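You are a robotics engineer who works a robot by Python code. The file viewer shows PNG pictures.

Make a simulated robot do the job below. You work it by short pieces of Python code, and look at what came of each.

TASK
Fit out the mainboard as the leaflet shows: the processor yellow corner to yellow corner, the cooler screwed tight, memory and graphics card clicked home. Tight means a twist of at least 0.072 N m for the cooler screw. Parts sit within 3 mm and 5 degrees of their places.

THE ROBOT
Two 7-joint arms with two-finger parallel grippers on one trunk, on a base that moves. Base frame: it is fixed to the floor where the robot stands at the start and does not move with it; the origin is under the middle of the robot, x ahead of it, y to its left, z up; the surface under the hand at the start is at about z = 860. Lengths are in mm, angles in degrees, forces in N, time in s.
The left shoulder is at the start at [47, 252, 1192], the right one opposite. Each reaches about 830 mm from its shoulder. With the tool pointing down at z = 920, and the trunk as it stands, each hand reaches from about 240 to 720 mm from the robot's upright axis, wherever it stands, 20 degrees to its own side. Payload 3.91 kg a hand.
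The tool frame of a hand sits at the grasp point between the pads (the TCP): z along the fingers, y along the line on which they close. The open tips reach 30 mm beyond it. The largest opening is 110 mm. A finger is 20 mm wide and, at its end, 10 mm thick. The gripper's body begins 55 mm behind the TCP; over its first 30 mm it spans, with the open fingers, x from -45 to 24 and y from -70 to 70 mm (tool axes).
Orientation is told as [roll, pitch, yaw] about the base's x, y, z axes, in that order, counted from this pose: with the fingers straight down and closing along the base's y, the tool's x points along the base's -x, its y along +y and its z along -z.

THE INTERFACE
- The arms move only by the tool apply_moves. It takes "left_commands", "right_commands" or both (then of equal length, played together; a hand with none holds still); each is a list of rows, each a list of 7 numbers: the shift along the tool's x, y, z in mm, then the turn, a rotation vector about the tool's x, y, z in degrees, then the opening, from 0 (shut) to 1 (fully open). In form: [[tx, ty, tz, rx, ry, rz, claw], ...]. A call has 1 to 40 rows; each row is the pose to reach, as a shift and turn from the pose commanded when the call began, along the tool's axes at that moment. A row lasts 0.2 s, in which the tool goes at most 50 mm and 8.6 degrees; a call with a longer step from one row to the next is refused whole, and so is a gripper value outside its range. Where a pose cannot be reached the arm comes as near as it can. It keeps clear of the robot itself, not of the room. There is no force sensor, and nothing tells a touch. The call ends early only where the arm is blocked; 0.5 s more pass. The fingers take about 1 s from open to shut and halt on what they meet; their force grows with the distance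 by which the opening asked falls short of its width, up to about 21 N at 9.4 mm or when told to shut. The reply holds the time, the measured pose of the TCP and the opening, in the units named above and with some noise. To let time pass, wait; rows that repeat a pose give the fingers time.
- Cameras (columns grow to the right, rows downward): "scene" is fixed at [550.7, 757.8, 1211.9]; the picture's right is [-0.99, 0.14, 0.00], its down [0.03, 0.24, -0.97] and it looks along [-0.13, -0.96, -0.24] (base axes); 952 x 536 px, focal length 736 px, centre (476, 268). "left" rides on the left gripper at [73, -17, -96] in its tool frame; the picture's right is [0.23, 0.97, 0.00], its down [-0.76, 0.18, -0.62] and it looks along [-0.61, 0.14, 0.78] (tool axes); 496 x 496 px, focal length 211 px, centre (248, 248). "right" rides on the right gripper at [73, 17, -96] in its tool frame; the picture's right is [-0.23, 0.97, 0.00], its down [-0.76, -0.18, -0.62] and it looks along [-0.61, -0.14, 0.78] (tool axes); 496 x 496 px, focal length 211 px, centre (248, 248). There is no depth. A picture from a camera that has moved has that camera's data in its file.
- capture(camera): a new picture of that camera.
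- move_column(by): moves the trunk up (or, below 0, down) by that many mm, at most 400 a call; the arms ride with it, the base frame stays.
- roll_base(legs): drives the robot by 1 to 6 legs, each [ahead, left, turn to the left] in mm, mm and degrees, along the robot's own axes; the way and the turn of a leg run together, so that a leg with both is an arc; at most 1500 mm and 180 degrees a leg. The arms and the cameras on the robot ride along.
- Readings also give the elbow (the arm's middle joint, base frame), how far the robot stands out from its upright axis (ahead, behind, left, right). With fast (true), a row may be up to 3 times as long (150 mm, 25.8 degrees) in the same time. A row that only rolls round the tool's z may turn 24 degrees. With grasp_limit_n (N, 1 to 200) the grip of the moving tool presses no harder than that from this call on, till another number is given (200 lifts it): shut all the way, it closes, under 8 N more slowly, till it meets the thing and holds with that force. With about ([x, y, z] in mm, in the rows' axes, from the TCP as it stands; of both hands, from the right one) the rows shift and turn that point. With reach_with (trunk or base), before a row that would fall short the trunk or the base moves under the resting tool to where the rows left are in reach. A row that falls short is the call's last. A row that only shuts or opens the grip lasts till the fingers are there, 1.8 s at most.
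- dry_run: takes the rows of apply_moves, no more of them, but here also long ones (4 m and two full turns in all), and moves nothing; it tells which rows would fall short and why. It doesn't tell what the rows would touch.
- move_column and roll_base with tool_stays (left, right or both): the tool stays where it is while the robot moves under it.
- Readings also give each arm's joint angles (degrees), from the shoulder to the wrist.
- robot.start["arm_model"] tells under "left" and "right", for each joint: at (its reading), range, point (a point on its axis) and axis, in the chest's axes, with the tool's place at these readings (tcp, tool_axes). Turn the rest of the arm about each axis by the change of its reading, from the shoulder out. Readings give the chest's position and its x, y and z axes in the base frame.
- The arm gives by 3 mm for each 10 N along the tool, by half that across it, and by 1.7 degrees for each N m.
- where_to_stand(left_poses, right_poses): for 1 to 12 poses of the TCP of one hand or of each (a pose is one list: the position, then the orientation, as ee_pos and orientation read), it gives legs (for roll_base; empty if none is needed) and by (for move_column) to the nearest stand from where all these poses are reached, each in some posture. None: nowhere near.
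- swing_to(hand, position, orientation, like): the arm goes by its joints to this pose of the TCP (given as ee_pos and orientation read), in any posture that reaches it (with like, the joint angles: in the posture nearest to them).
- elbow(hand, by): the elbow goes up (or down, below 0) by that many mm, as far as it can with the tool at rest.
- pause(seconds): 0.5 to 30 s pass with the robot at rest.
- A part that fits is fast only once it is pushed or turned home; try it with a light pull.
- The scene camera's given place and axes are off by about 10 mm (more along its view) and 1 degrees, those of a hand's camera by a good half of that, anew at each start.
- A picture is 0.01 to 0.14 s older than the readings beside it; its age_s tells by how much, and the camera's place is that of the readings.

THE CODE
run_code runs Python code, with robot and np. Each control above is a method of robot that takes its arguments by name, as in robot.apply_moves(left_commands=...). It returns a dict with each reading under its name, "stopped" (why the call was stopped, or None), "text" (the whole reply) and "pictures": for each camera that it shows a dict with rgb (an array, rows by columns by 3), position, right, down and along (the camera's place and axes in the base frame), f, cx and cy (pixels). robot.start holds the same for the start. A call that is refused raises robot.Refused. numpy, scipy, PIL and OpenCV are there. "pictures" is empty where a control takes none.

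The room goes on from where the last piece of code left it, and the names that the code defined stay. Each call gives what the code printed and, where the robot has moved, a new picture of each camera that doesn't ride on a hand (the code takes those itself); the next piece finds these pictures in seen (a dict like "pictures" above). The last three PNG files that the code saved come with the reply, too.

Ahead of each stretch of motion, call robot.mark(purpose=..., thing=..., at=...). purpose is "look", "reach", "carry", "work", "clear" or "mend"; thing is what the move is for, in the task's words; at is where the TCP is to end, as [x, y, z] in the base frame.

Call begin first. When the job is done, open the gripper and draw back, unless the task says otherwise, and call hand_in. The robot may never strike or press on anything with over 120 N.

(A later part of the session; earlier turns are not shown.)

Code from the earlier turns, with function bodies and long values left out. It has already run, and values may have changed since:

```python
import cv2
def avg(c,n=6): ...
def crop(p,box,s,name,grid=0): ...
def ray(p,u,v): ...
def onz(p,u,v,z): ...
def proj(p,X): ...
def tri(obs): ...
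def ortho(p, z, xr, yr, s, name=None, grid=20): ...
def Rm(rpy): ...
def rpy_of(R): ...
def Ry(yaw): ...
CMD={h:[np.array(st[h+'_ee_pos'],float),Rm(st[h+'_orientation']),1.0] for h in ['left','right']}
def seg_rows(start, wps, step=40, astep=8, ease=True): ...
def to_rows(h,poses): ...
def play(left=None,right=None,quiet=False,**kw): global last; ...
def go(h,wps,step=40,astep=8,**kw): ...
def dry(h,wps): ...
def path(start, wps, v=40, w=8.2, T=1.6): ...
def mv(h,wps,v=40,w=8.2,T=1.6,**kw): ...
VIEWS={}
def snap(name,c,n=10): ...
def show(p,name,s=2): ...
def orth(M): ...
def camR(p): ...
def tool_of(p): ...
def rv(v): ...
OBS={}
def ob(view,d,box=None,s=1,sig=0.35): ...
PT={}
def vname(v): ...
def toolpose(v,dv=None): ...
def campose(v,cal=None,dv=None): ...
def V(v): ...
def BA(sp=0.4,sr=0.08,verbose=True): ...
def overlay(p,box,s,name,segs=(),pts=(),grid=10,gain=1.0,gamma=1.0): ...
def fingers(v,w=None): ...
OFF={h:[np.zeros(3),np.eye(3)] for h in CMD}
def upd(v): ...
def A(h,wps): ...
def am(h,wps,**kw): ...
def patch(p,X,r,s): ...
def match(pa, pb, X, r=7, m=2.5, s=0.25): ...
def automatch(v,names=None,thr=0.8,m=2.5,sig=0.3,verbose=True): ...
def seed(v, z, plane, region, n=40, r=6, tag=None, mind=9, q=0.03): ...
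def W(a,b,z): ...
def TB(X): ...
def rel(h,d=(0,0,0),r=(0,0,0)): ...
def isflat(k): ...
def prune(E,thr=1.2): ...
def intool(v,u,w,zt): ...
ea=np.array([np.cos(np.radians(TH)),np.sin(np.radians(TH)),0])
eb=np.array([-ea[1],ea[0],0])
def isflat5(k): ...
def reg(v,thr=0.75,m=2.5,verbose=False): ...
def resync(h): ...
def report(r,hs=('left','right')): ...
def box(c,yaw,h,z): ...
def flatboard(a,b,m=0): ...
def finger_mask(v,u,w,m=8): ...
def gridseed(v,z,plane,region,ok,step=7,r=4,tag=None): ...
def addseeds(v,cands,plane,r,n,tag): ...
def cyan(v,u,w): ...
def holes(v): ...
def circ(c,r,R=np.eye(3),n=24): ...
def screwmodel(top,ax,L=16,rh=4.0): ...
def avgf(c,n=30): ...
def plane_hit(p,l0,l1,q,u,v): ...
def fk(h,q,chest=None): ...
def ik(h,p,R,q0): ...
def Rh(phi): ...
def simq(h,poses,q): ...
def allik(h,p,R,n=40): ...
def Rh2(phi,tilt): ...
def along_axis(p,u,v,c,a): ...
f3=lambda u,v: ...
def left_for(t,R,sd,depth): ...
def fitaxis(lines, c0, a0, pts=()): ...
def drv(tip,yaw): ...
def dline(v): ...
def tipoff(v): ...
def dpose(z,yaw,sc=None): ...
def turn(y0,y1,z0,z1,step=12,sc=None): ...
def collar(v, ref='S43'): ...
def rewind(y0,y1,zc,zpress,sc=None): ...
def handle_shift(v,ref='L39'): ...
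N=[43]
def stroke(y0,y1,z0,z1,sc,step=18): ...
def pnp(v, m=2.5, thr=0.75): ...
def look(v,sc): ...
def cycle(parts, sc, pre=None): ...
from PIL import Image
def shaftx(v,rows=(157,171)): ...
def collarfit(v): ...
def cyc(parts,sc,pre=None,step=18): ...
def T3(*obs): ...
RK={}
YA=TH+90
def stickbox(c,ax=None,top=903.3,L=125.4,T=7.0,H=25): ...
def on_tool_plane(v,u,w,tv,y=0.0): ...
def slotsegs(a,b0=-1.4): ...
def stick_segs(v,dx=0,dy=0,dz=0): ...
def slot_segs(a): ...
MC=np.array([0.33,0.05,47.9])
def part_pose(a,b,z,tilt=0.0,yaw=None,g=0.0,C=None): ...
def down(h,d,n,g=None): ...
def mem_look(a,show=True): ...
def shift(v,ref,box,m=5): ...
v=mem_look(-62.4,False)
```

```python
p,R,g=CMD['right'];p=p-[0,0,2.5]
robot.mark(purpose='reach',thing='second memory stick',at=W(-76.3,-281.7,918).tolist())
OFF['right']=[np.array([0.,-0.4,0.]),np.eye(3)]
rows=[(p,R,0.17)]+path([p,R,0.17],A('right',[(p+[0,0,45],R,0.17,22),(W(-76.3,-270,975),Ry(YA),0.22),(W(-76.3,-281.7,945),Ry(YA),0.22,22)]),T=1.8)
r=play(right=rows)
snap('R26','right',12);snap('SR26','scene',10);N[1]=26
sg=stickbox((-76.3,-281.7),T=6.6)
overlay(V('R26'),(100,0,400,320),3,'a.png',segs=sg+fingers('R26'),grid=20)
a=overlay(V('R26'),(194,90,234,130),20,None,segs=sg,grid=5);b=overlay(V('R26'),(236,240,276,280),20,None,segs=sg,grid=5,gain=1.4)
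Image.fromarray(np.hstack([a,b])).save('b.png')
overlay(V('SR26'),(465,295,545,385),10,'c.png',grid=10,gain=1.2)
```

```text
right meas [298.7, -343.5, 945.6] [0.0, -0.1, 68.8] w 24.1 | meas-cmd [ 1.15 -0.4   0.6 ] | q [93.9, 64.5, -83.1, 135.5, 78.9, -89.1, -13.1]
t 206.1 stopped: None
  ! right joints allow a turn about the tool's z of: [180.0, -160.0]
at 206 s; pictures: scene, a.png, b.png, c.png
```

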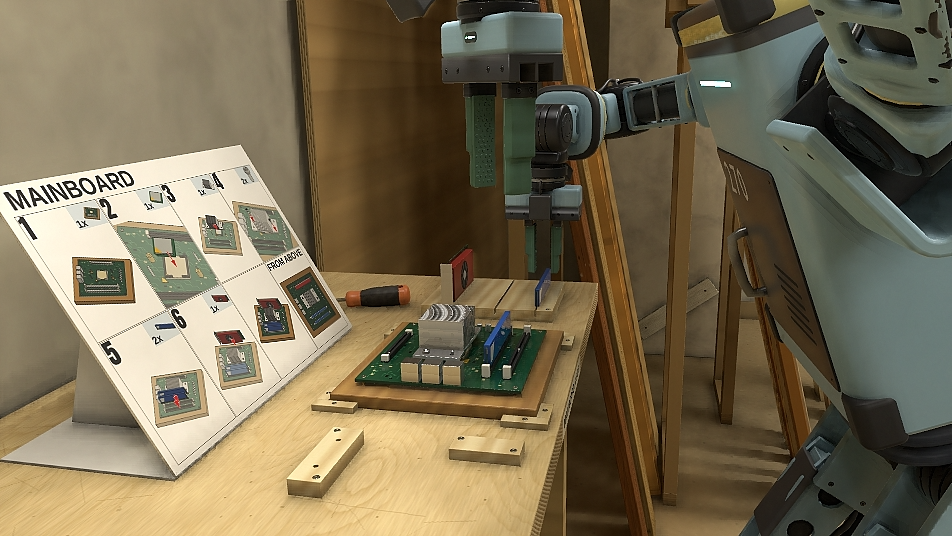

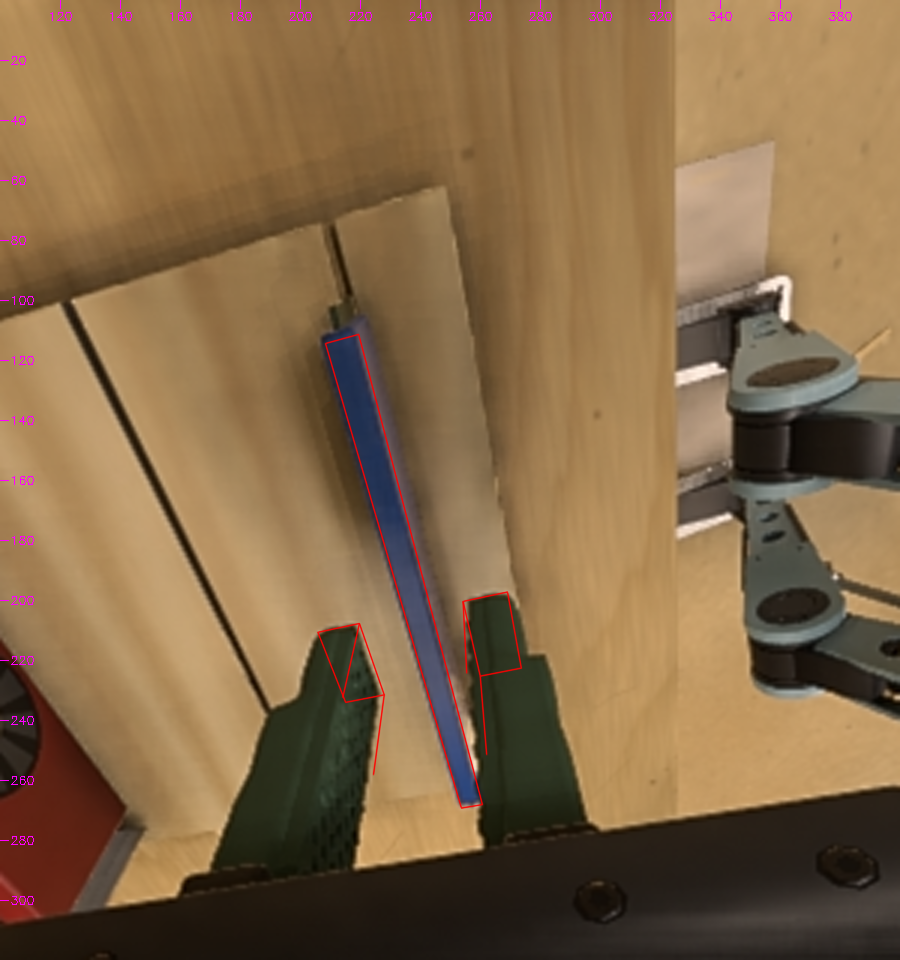

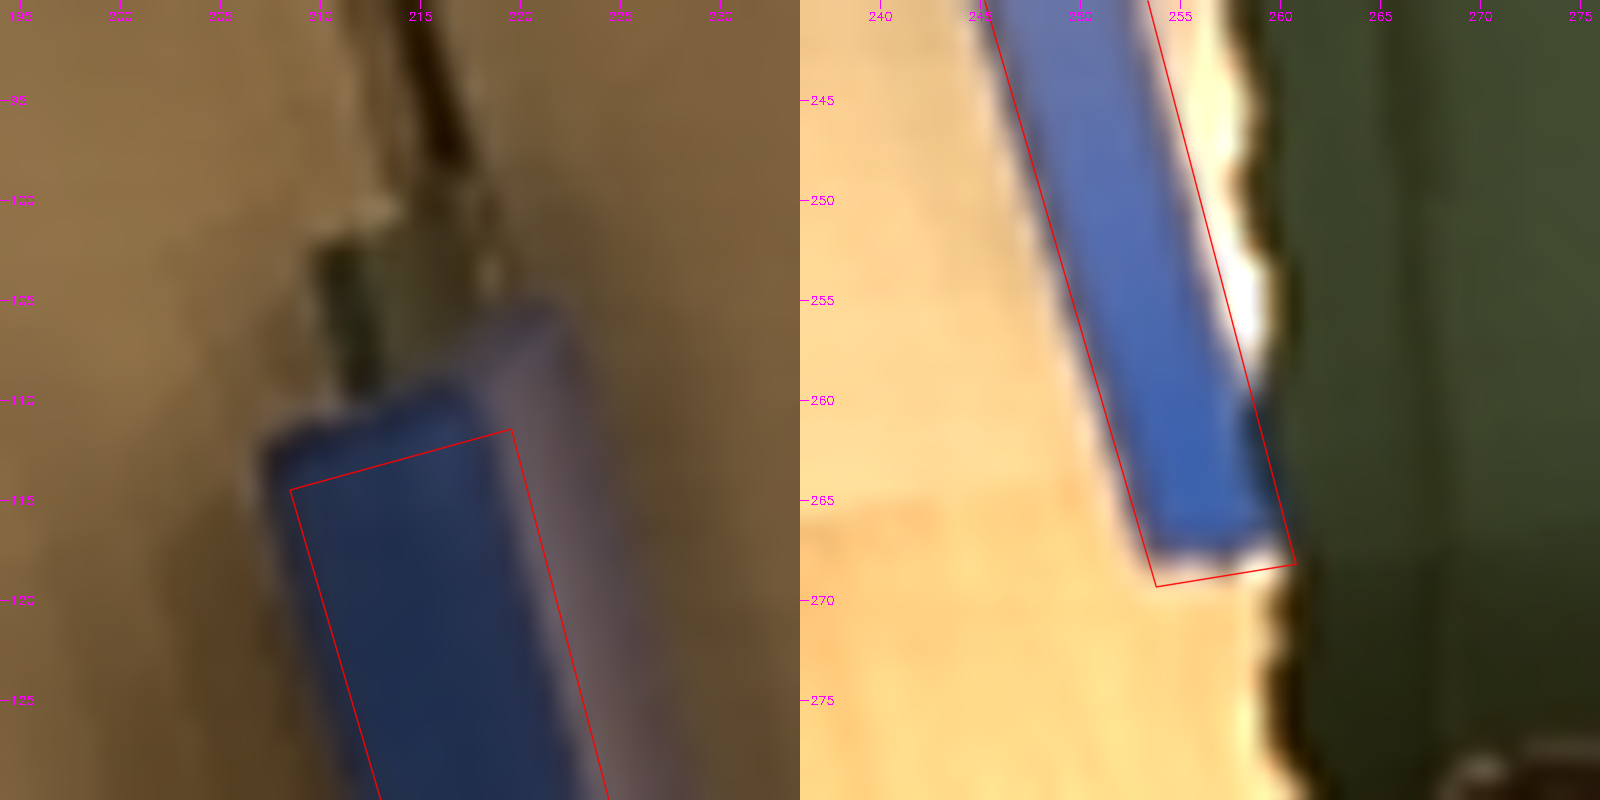

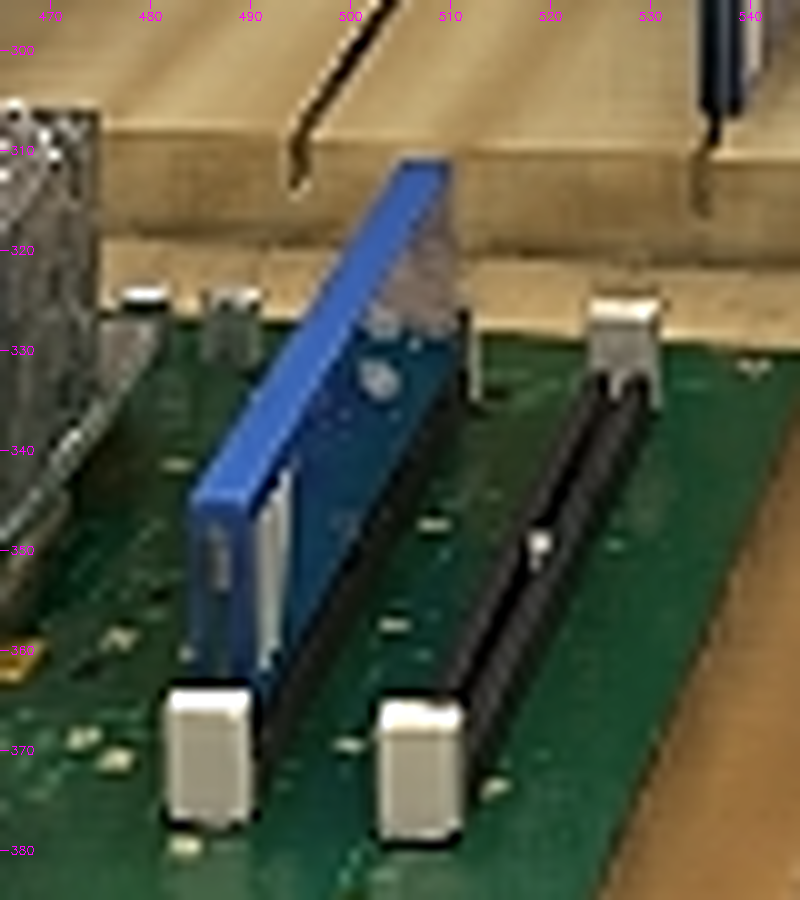

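```python
t,R=toolpose('R26');zt=t[2]-903.3
c=[intool('R26',*u,zt) for u in [(206.8,112.0),(218.0,108.7),(253.3,268.3),(259.9,267.2)]]
n_=(c[0]+c[1])/2;f_=(c[2]+c[3])/2;cen=(n_+f_)/2;ang=np.degrees(np.arctan2(n_[1]-f_[1],n_[0]-f_[0]));print(cen,ang,np.linalg.norm(n_-f_),TB(t+R@cen))
p,Rg=rel('right',(cen[0],cen[1],cen[2]-15),(0,0,ang))
Rg=Ry(rpy_of(Rg)[2]);print(TB(p),rpy_of(Rg))
rows=path(CMD['right'],[(p+[0,0,14],Rg,0.2,14),(p,Rg,0.16,12)],T=1.3)+[(p,Rg,0.0)]
r=play(right=rows)
snap('R27','right',10)
assert 4<r['right_gripper_width']<8
robot.mark(purpose='carry',thing='second memory stick to its slot',at=W(-86.4,-1.6,932).tolist())
OFF['right']=[np.array([-0.3,0.7,-0.4]),np.eye(3)]
tgt=part_pose(-86.4,-1.2,902.0)
rows=path(CMD['right'],[(p+[0,0,14],Rg,0.0,12),(p+[0,0,52],Rg,0.0,30),(tgt[0]+[0,0,22]-14*np.r_[eb[:2],0],tgt[1],0.0),(tgt[0]+[0,0,9],tgt[1],0.0,16),(tgt[0],tgt[1],0.0,7)],T=1.8)
print([TB(p_+R_@MC).round(0).tolist() for p_,R_,g in rows])
r=play(right=rows)
N[1]=27;v=mem_look(-86.4,False);upd(v)
overlay(V(v),(130,50,330,300),4,'a.png',segs=stick_segs(v)+slot_segs(-62.4)+slot_segs(-86.4),grid=20)
overlay(V(v),(190,80,250,135),17,'b.png',segs=stick_segs(v)+slot_segs(-86.4),grid=5,gain=1.6,gamma=0.8)
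overlay(V('S'+v),(485,300,545,385),11,'c.png',segs=stick_segs(v)+slot_segs(-86.4),grid=5,gain=1.3)
```

```text
[ 1.09 -0.62 41.51] 0.09787424113397668 125.30068194376776 [ -75.86 -283.15  903.3 ]
[ -75.82 -282.41  918.49] [ 0.    0.   68.55]
right meas [297.3, -345.3, 918.3] [-0.1, 0.0, 68.6] w 6.1 | meas-cmd [-0.43 -0.96 -0.19] | q [90.6, 64.2, -84.9, 134.2, 74.5, -86.7, -13.4]
t 208.0 stopped: None
  ! right joints allow a turn about the tool's z of: [190.0, -160.0]
[[-76.0, -283.0, 874.0], [-76.0, -283.0, 886.0], [-76.0, -280.0, 907.0], [-77.0, -260.0, 921.0], [-78.0, -225.0, 923.0], [-79.0, -187.0, 923.0], [-81.0, -148.0, 923.0], [-82.0, -110.0, 924.0], [-84.0, -72.0, 924.0], [-85.0, -36.0, 923.0], [-86.0, -12.0, 918.0], [-86.0, -3.0, 910.0], [-86.0, -2.0, 904.0], [-86.0, -2.0, 902.0]]
right meas [390.3, -78.5, 951.2] [0.0, 0.0, 68.5] w 6.1 | meas-cmd [-0.43  0.48  0.9 ] | q [97.6, 11.3, -86.2, 109.4, 78.2, -95.3, 13.6]
t 211.2 stopped: None
  ! right joints allow a turn about the tool's z of: [160.0, -180.0]
R28 (31, 0.1397864540973046) TCP [-86.78  -0.71 949.58] true-cmd [-0.64  1.01 -0.72] rpy [ 0.01  0.02 68.45] w 6.1
R28 true [390.08 -77.97 949.58] [ 0.01  0.02 68.45] off [-0.64  1.01 -0.72] [-0.01  0.02 -0.2 ]
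at 211 s; pictures: scene, a.png, b.png, c.png
```

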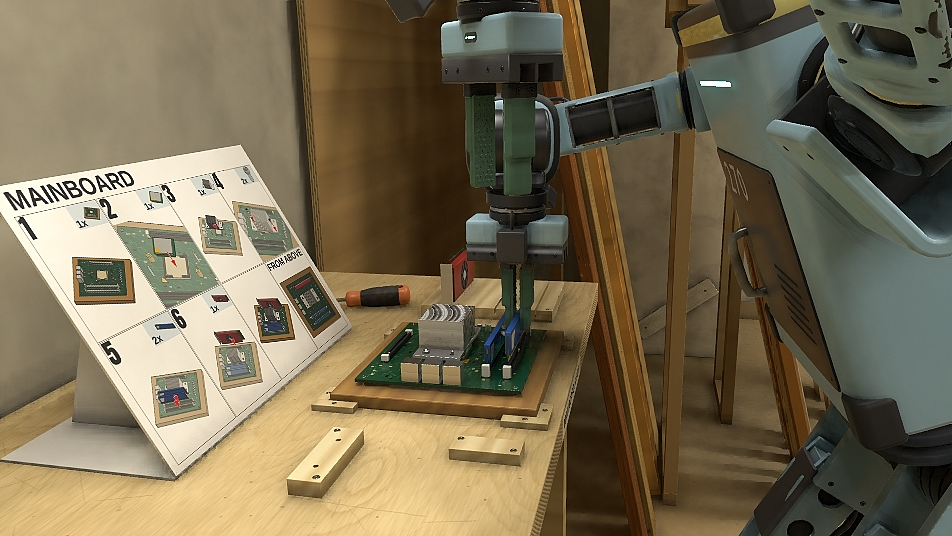

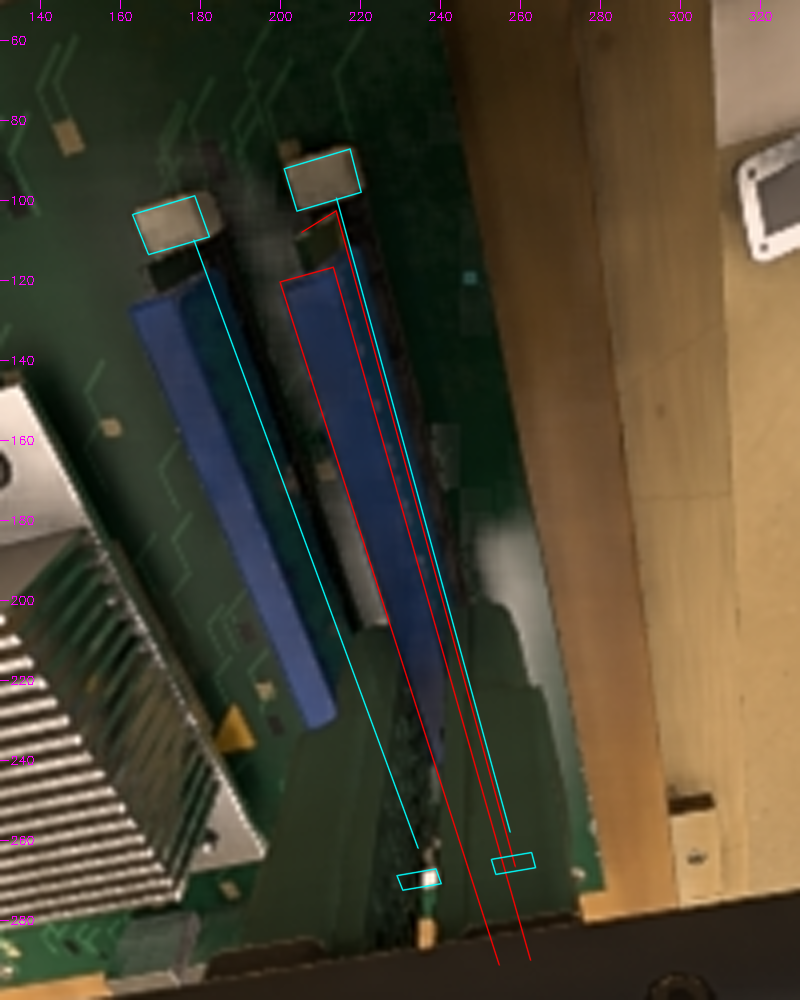

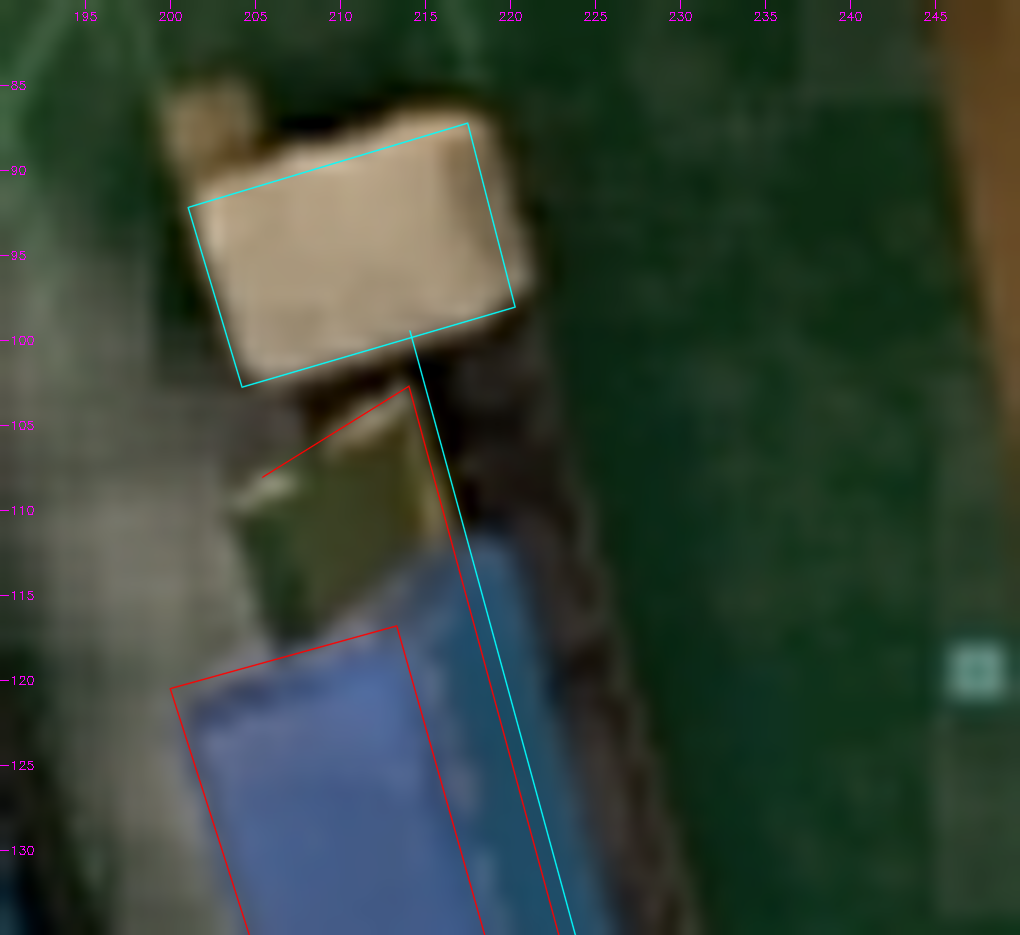

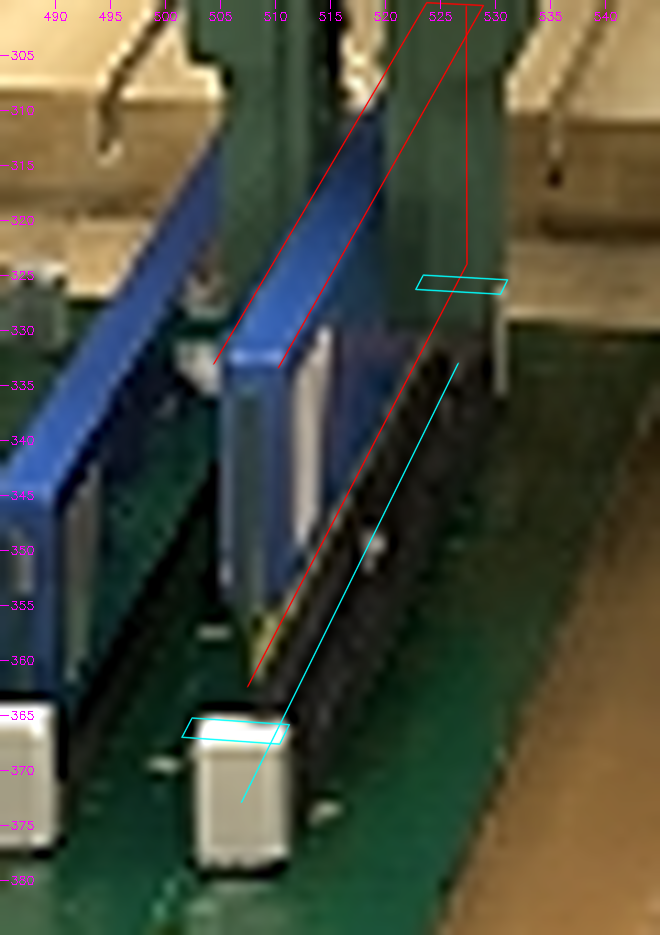

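```python
sh=shift('R27','R18',(196,104,224,130));print(sh)
d=intool('R19',206.6+sh[0],117.6+sh[1],15.1)-intool('R19',206.6,117.6,15.1);print(d)
MC=np.array([0.33+d[0],0.05+d[1]*0.5,47.9])
a0,b0=-86.4,-1.7
rows=[part_pose(a0,b0+0.7,900.6,1.0),part_pose(a0,b0+0.5,898.6,2.0),part_pose(a0,b0+0.3,897.4,2.0),part_pose(a0,b0-0.8,897.0,2.0),part_pose(a0,b0-0.9,894.8,1.2),part_pose(a0,b0-0.7,892.6,0.3),part_pose(a0,b0-0.4,891.0,0)]
r=play(right=rows)
v=mem_look(-86.4,False);t,R=toolpose(v)
for x in (66.67,-66.67): print('pcb end',TB(t+R@(MC+[x,0,0])))
x=overlay(V(v),(190,80,250,140),16,None,segs=stick_segs(v,d[0])+slot_segs(a0),grid=5,gain=1.8,gamma=0.8)
y=overlay(V('S'+v),(485,320,545,380),16,None,segs=stick_segs(v,d[0])+slot_segs(a0),grid=5,gain=1.4,gamma=0.8)
Image.fromarray(np.hstack([x,y])).save('a.png')
```

```text
[-0.53  1.53  0.73]
[-0.53 -0.45 -0.  ]
right meas [390.6, -81.0, 942.3] [-0.1, -0.2, 68.8] w 6.1 | meas-cmd [ 0.26 -0.46  2.68] | q [96.8, 11.7, -86.7, 109.3, 77.1, -94.6, 12.9]
t 212.8 stopped: None
  ! right joints allow a turn about the tool's z of: [160.0, -180.0]
R29 (24, 0.19017527150882074) TCP [-86.27  -2.21 942.07] true-cmd [-0.33  0.98  2.44] rpy [-0.04 -0.35 68.8 ] w 6.1
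pcb end [-85.88 -68.38 893.76]
pcb end [-86.24  64.95 894.58]
at 213 s; pictures: scene, a.png
```

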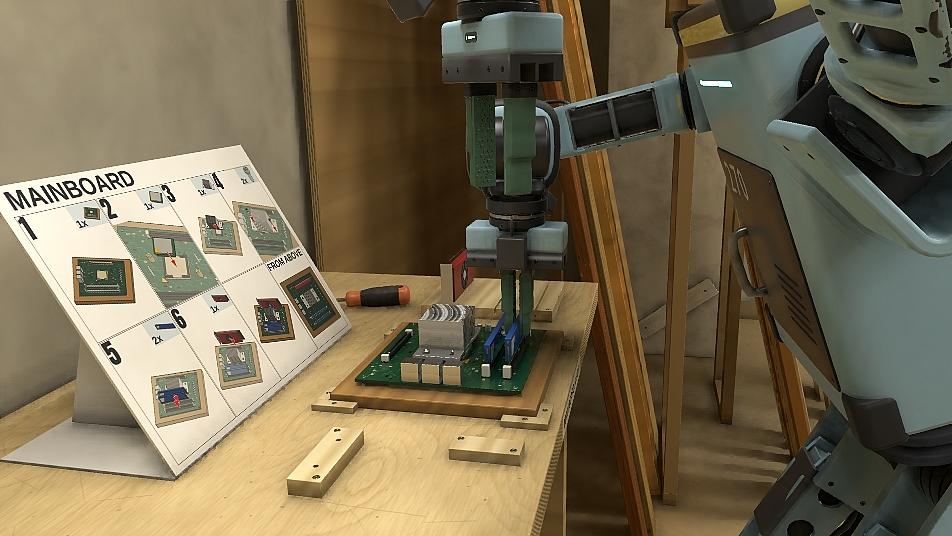

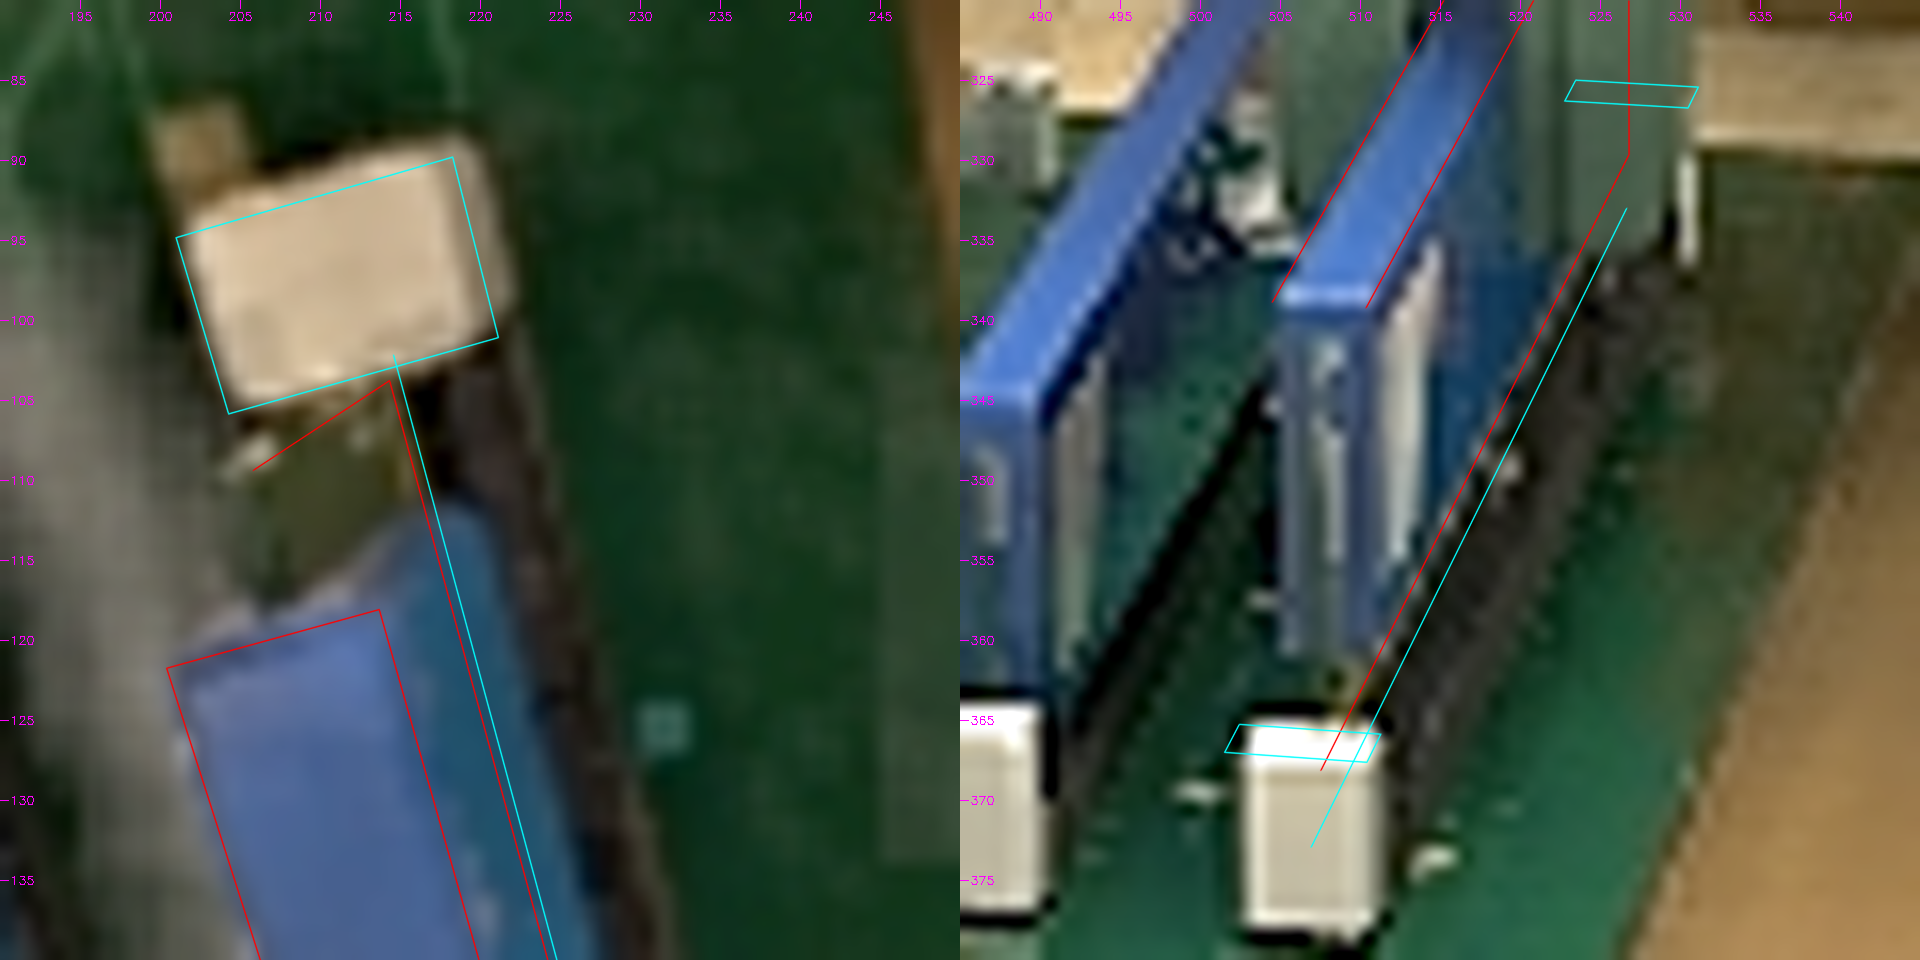

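```python
p,R,g=CMD['right'];p1=p+np.r_[(-0.35*ea+0.3*eb)[:2],0]
zs=[938,935.5,933,930.5,928,926,924.5]
robot.mark(purpose='work',thing='second memory stick, pushed home',at=W(-86.4,-1.6,931).tolist())
r=play(right=[(np.r_[p1[:2],z],R,0.0) for z in zs])
v=mem_look(-86.4,False);t,R=toolpose(v)
x=overlay(V(v),(150,80,250,180),9,None,segs=stick_segs(v,d[0])+slot_segs(a0),grid=10,gain=1.8,gamma=0.8)
y=overlay(V('S'+v),(475,320,535,380),15,None,segs=stick_segs(v,d[0])+slot_segs(a0),grid=5,gain=1.4,gamma=0.8)
Image.fromarray(np.hstack([x,y])).save('a.png');print('hand',shift(v,'R29',(197,113,222,135)))
```

```text
right meas [390.8, -79.1, 932.4] [-0.2, -0.3, 68.9] w 6.6 | meas-cmd [0.68 1.03 7.9 ] | q [95.8, 11.7, -87.6, 108.9, 75.7, -93.8, 12.5]
t 214.5 stopped: None
  ! right joints allow a turn about the tool's z of: [170.0, -180.0]
R30 (22, 0.19792572100715233) TCP [-86.31  -1.78 931.  ] true-cmd [0.01 0.99 6.5 ] rpy [-0.2  -0.31 68.9 ] w 6.6
hand [-0.67 -0.17  0.84]
at 215 s; pictures: scene, a.png
```

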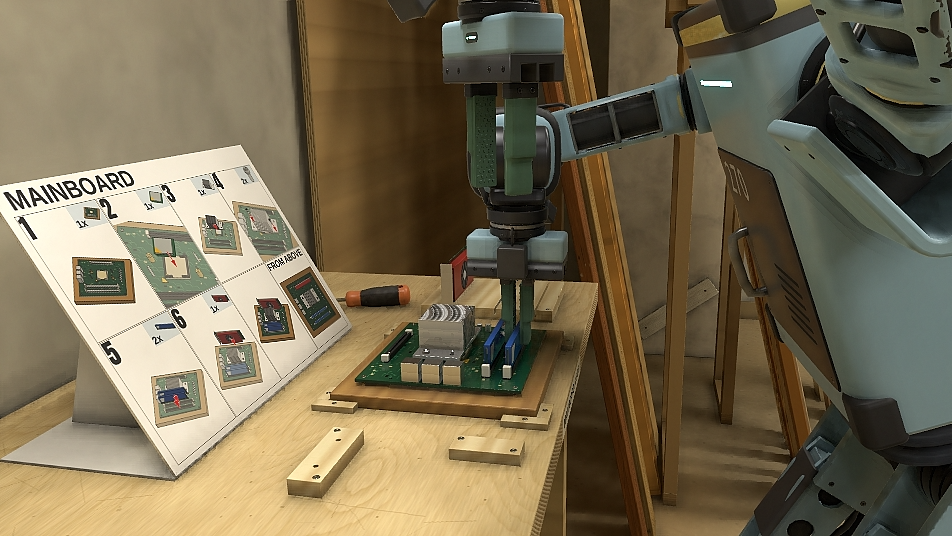

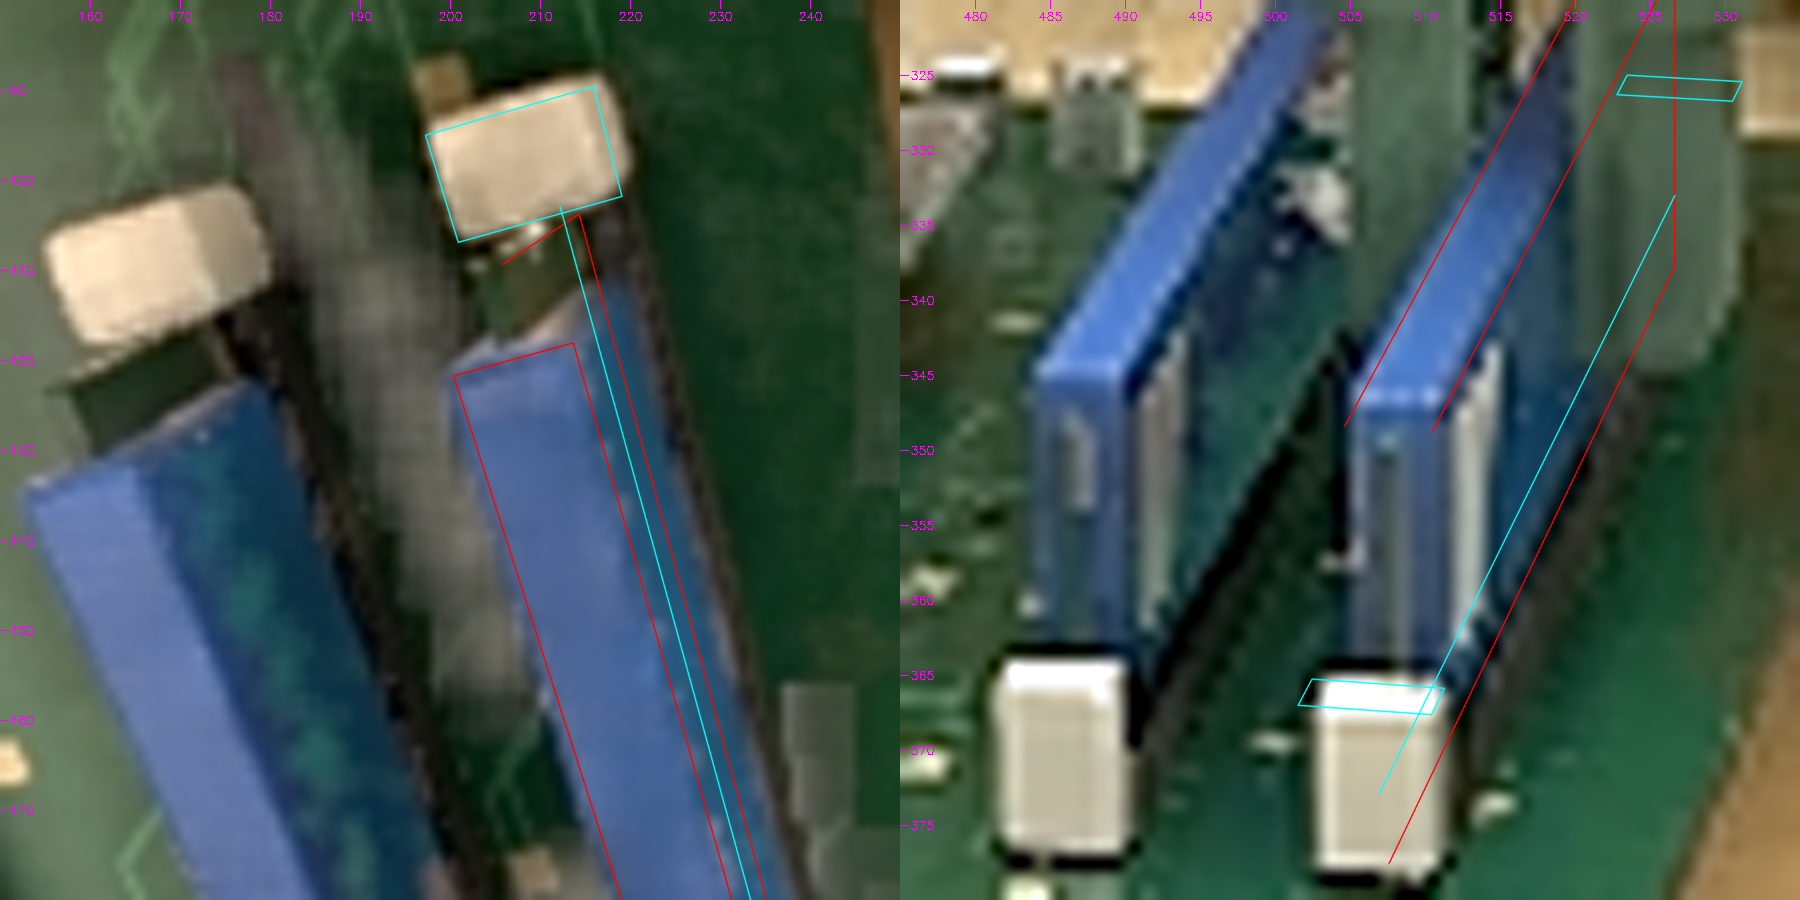

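```python
robot.mark(purpose='work',thing='second memory stick, light pull to try it',at=W(-86.4,-1.6,932).tolist())
r=play(right=down('right',-10.0,4))
v=mem_look(-86.4,False)
print('scene',shift('S'+v,'SR30',(504,339,516,360)),'hand',shift(v,'R30',(197,113,222,135)))
print('stick2 vs stick1 (scene)',proj(V('S'+v),W(-86.4,61,917.5))-proj(V('S'+v),W(-62.4,61,917.5)))
f=lambda w:cv2.GaussianBlur(VIEWS[w]['rgb'].astype(np.float32),(0,0),0.7)
im=f('S'+v);c=cv2.matchTemplate(im[334:366,498:522],im[339:358,483:495],cv2.TM_CCOEFF_NORMED);c=cv2.resize(c,None,fx=20,fy=20,interpolation=cv2.INTER_CUBIC);i,j=np.unravel_index(c.argmax(),c.shape);print(498+(j+.5)/20-.5-483,334+(i+.5)/20-.5-339,c.max())
overlay(V('R16'),(300,10,430,290),6,'a.png',gain=1.3,gamma=0.8)
overlay(V('R19'),(35,240,215,310),10,'b.png',gain=1.3,gamma=0.8)
overlay(V('L52'),(262,140,302,220),14,'c.png',gain=1.3,gamma=0.8)
```

```text
right meas [390.8, -79.2, 932.4] [-0.1, -0.3, 68.8] w 6.1 | meas-cmd [ 0.68  0.93 -2.1 ] | q [95.9, 11.7, -87.5, 109.2, 75.8, -93.9, 12.8]
t 215.5 stopped: None
  ! right joints allow a turn about the tool's z of: [160.0, -180.0]
R31 (22, 0.15668023779736018) TCP [-86.31  -1.79 930.94] true-cmd [ 0.01  0.98 -3.56] rpy [-0.12 -0.29 68.84] w 6.1
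scene [-0.08  0.12  1.  ] hand [-0.12 -0.08  0.98]
stick2 vs stick1 (scene) [21.09  1.35]
21.024999999999977 1.2749999999999773 0.7871607
at 216 s; pictures: scene, a.png, b.png, c.png
```

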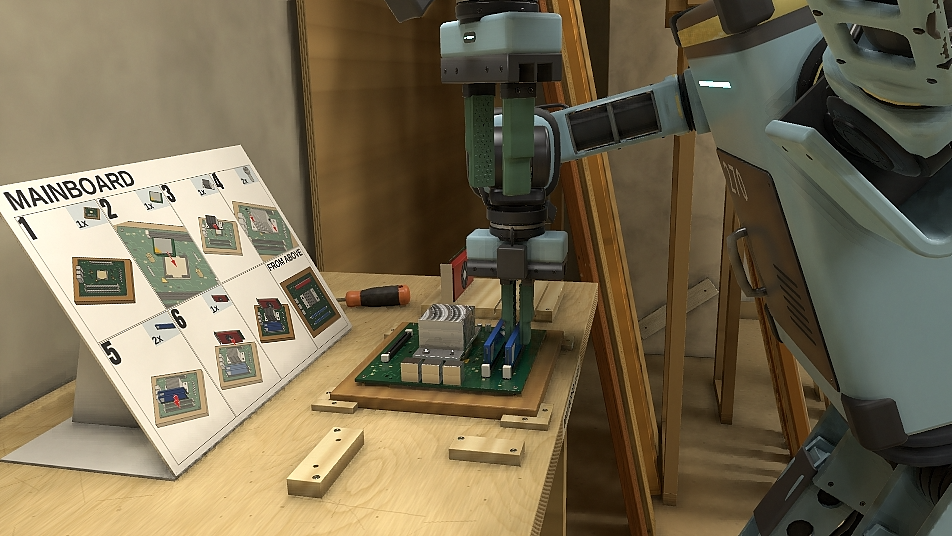

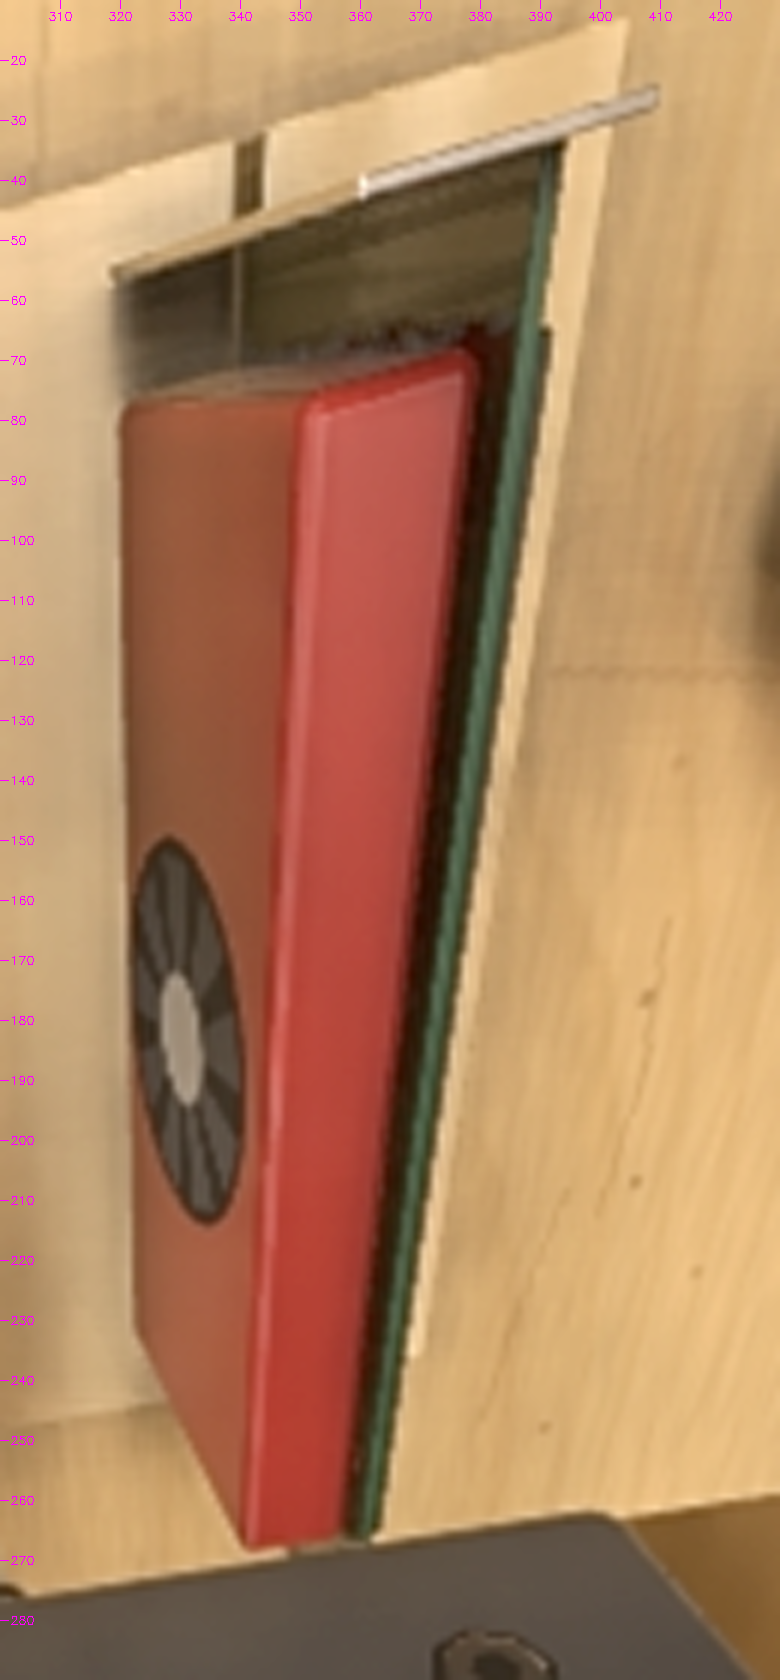

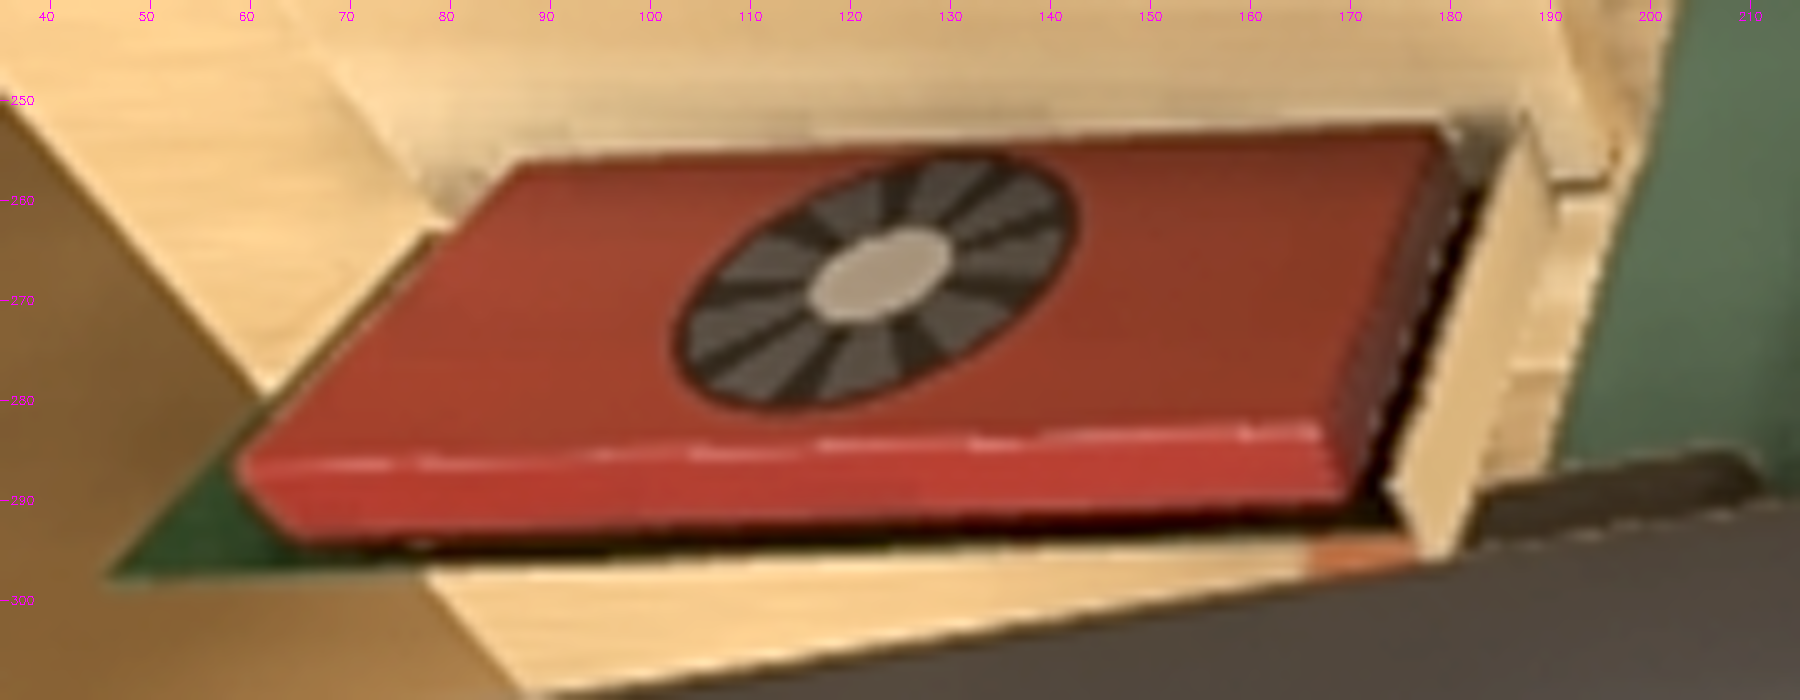

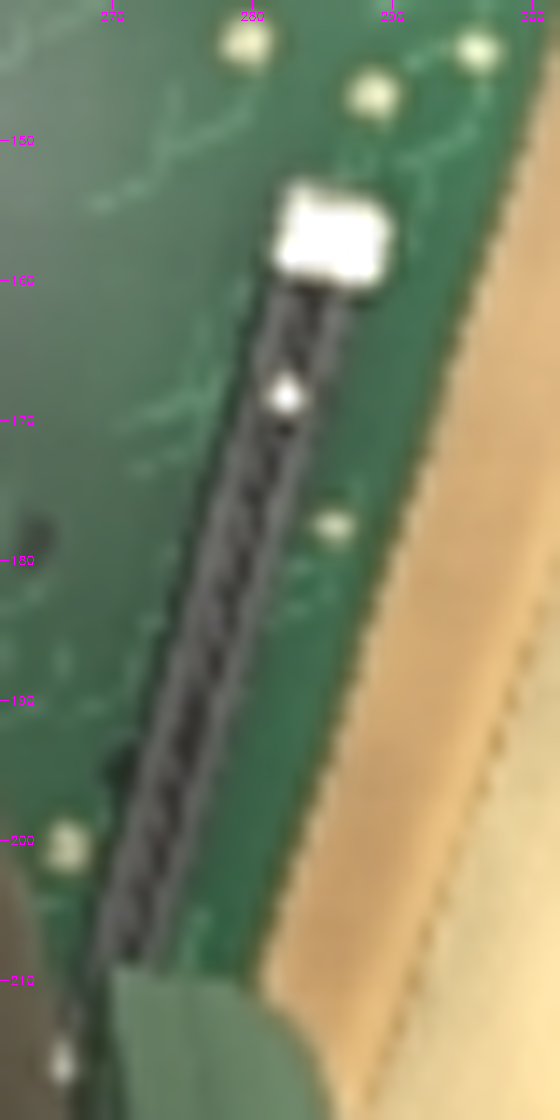

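```python
pts={'sh top -a +b':[('R16',350.0,77.0),('R19',167.3,282.3),('R0',140+666/7,95+908/7),('R1',200+741/7,110+830/7)],
'sh top -a -b':[('R16',341.0,268.5),('R19',58.7,286.5),('S65',473.0,249.5)],
'sh top +a +b':[('R16',379,67.5),('R19',169.8,290.0)],
'sh bot -a +b':[('R16',320.3,77.5),('R19',178.7,252.3),('S65',454,302)],
'sh bot -a -b':[('R16',322.3,232),('R19',87,256),('S65',473.7,280)],
'pcb top -b':[('R19',45.2,297.8),('S65',467.8,244.2),('R1',200+190/7,110+938/7)],
'br top -a':[('R16',360,41),('R19',174.0,288.5),('S65',451.8,263.8)],
'br top +a':[('R16',409.5,26),('R19',179,296),('S65',440.0,264.0)],
'br bot -a':[('R16',318.5,55.5),('R19',187.5,251.5)],
'groove':[('R16',341.5,32.5),('R19',195.3,258.5)]}
for k,o in pts.items():
    X,e=T3(*o);RK[k]=X;print(k,TB(X),e)
for k,X in PT.items():
    x=TB(X)
    if 55<x[0]<80 and x[2]>885 and abs(x[1])<80: print(k,x,len(OBS.get(k,{})))
print([k for k in VIEWS if k[0]=='L'][:45])
ims=[overlay(VIEWS[w],(0,0,496,330),1,None,grid=0) for w in [f'L{i}' for i in range(0,36,3)] if w in VIEWS]
Image.fromarray(np.vstack([np.hstack(ims[i:i+4]) for i in range(0,len(ims)//4*4,4)])).save('a.png')
overlay(VIEWS['L52'],(350,20,496,300),6,'b.png')
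overlay(VIEWS['SR31'],(195,270,345,395),10,'c.png')
```

```text
sh top -a +b [  50.8  -220.08  930.43] [[-0.1, -1.3], [-0.3, -0.5], [-0.1, 0.1], [0.1, 0.2]]
sh top -a -b [  50.44 -343.23  931.79] [[-1.2, 0.1], [-0.1, -0.3], [-0.7, -0.2]]
sh top +a +b [  62.62 -219.87  931.99] [[0.2, -0.2], [-0.1, -0.0]]
sh bot -a +b [  51.26 -220.6   877.62] [[-0.2, 0.6], [0.3, -0.2], [-0.2, -0.2]]
sh bot -a -b [  50.25 -343.38  878.95] [[-0.6, -0.1], [-0.3, -0.3], [-0.6, -0.2]]
pcb top -b [  63.63 -363.98  936.01] [[0.3, -0.5], [-0.2, -0.4], [-0.1, -0.1]]
br top -a [  50.03 -209.26  940.71] [[-0.3, -0.3], [-0.2, -0.4], [-0.3, -0.2]]
br top +a [  67.93 -209.18  938.65] [[-3.0, 0.6], [-0.3, 1.3], [-0.0, 0.5]]
br bot -a [  50.48 -209.12  877.96] [[0.1, -0.2], [-0.1, -0.0]]
groove [  64.35 -201.91  876.44] [[-0.0, 0.1], [0.0, 0.0]]
latG [ 65.92 -46.93 892.04] 6
keyG [ 65.91  28.9  889.26] 4
latGL [ 65.59  44.1  892.22] 3
['L0', 'L1', 'L2', 'L3', 'L4', 'L5', 'L6', 'L7', 'L8', 'L9', 'L10', 'L11', 'L12', 'L13', 'L14', 'L15', 'L16', 'L17', 'L18', 'L19', 'L20', 'L21', 'L22', 'L23', 'L24', 'L25', 'L26', 'L27', 'L28', 'L29', 'L30', 'L31', 'L32', 'L33', 'L34', 'L35', 'L36', 'L37', 'L38', 'L39', 'L40', 'L41', 'L42', 'L43', 'L44']
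at 216 s; pictures: a.png, b.png, c.png
```

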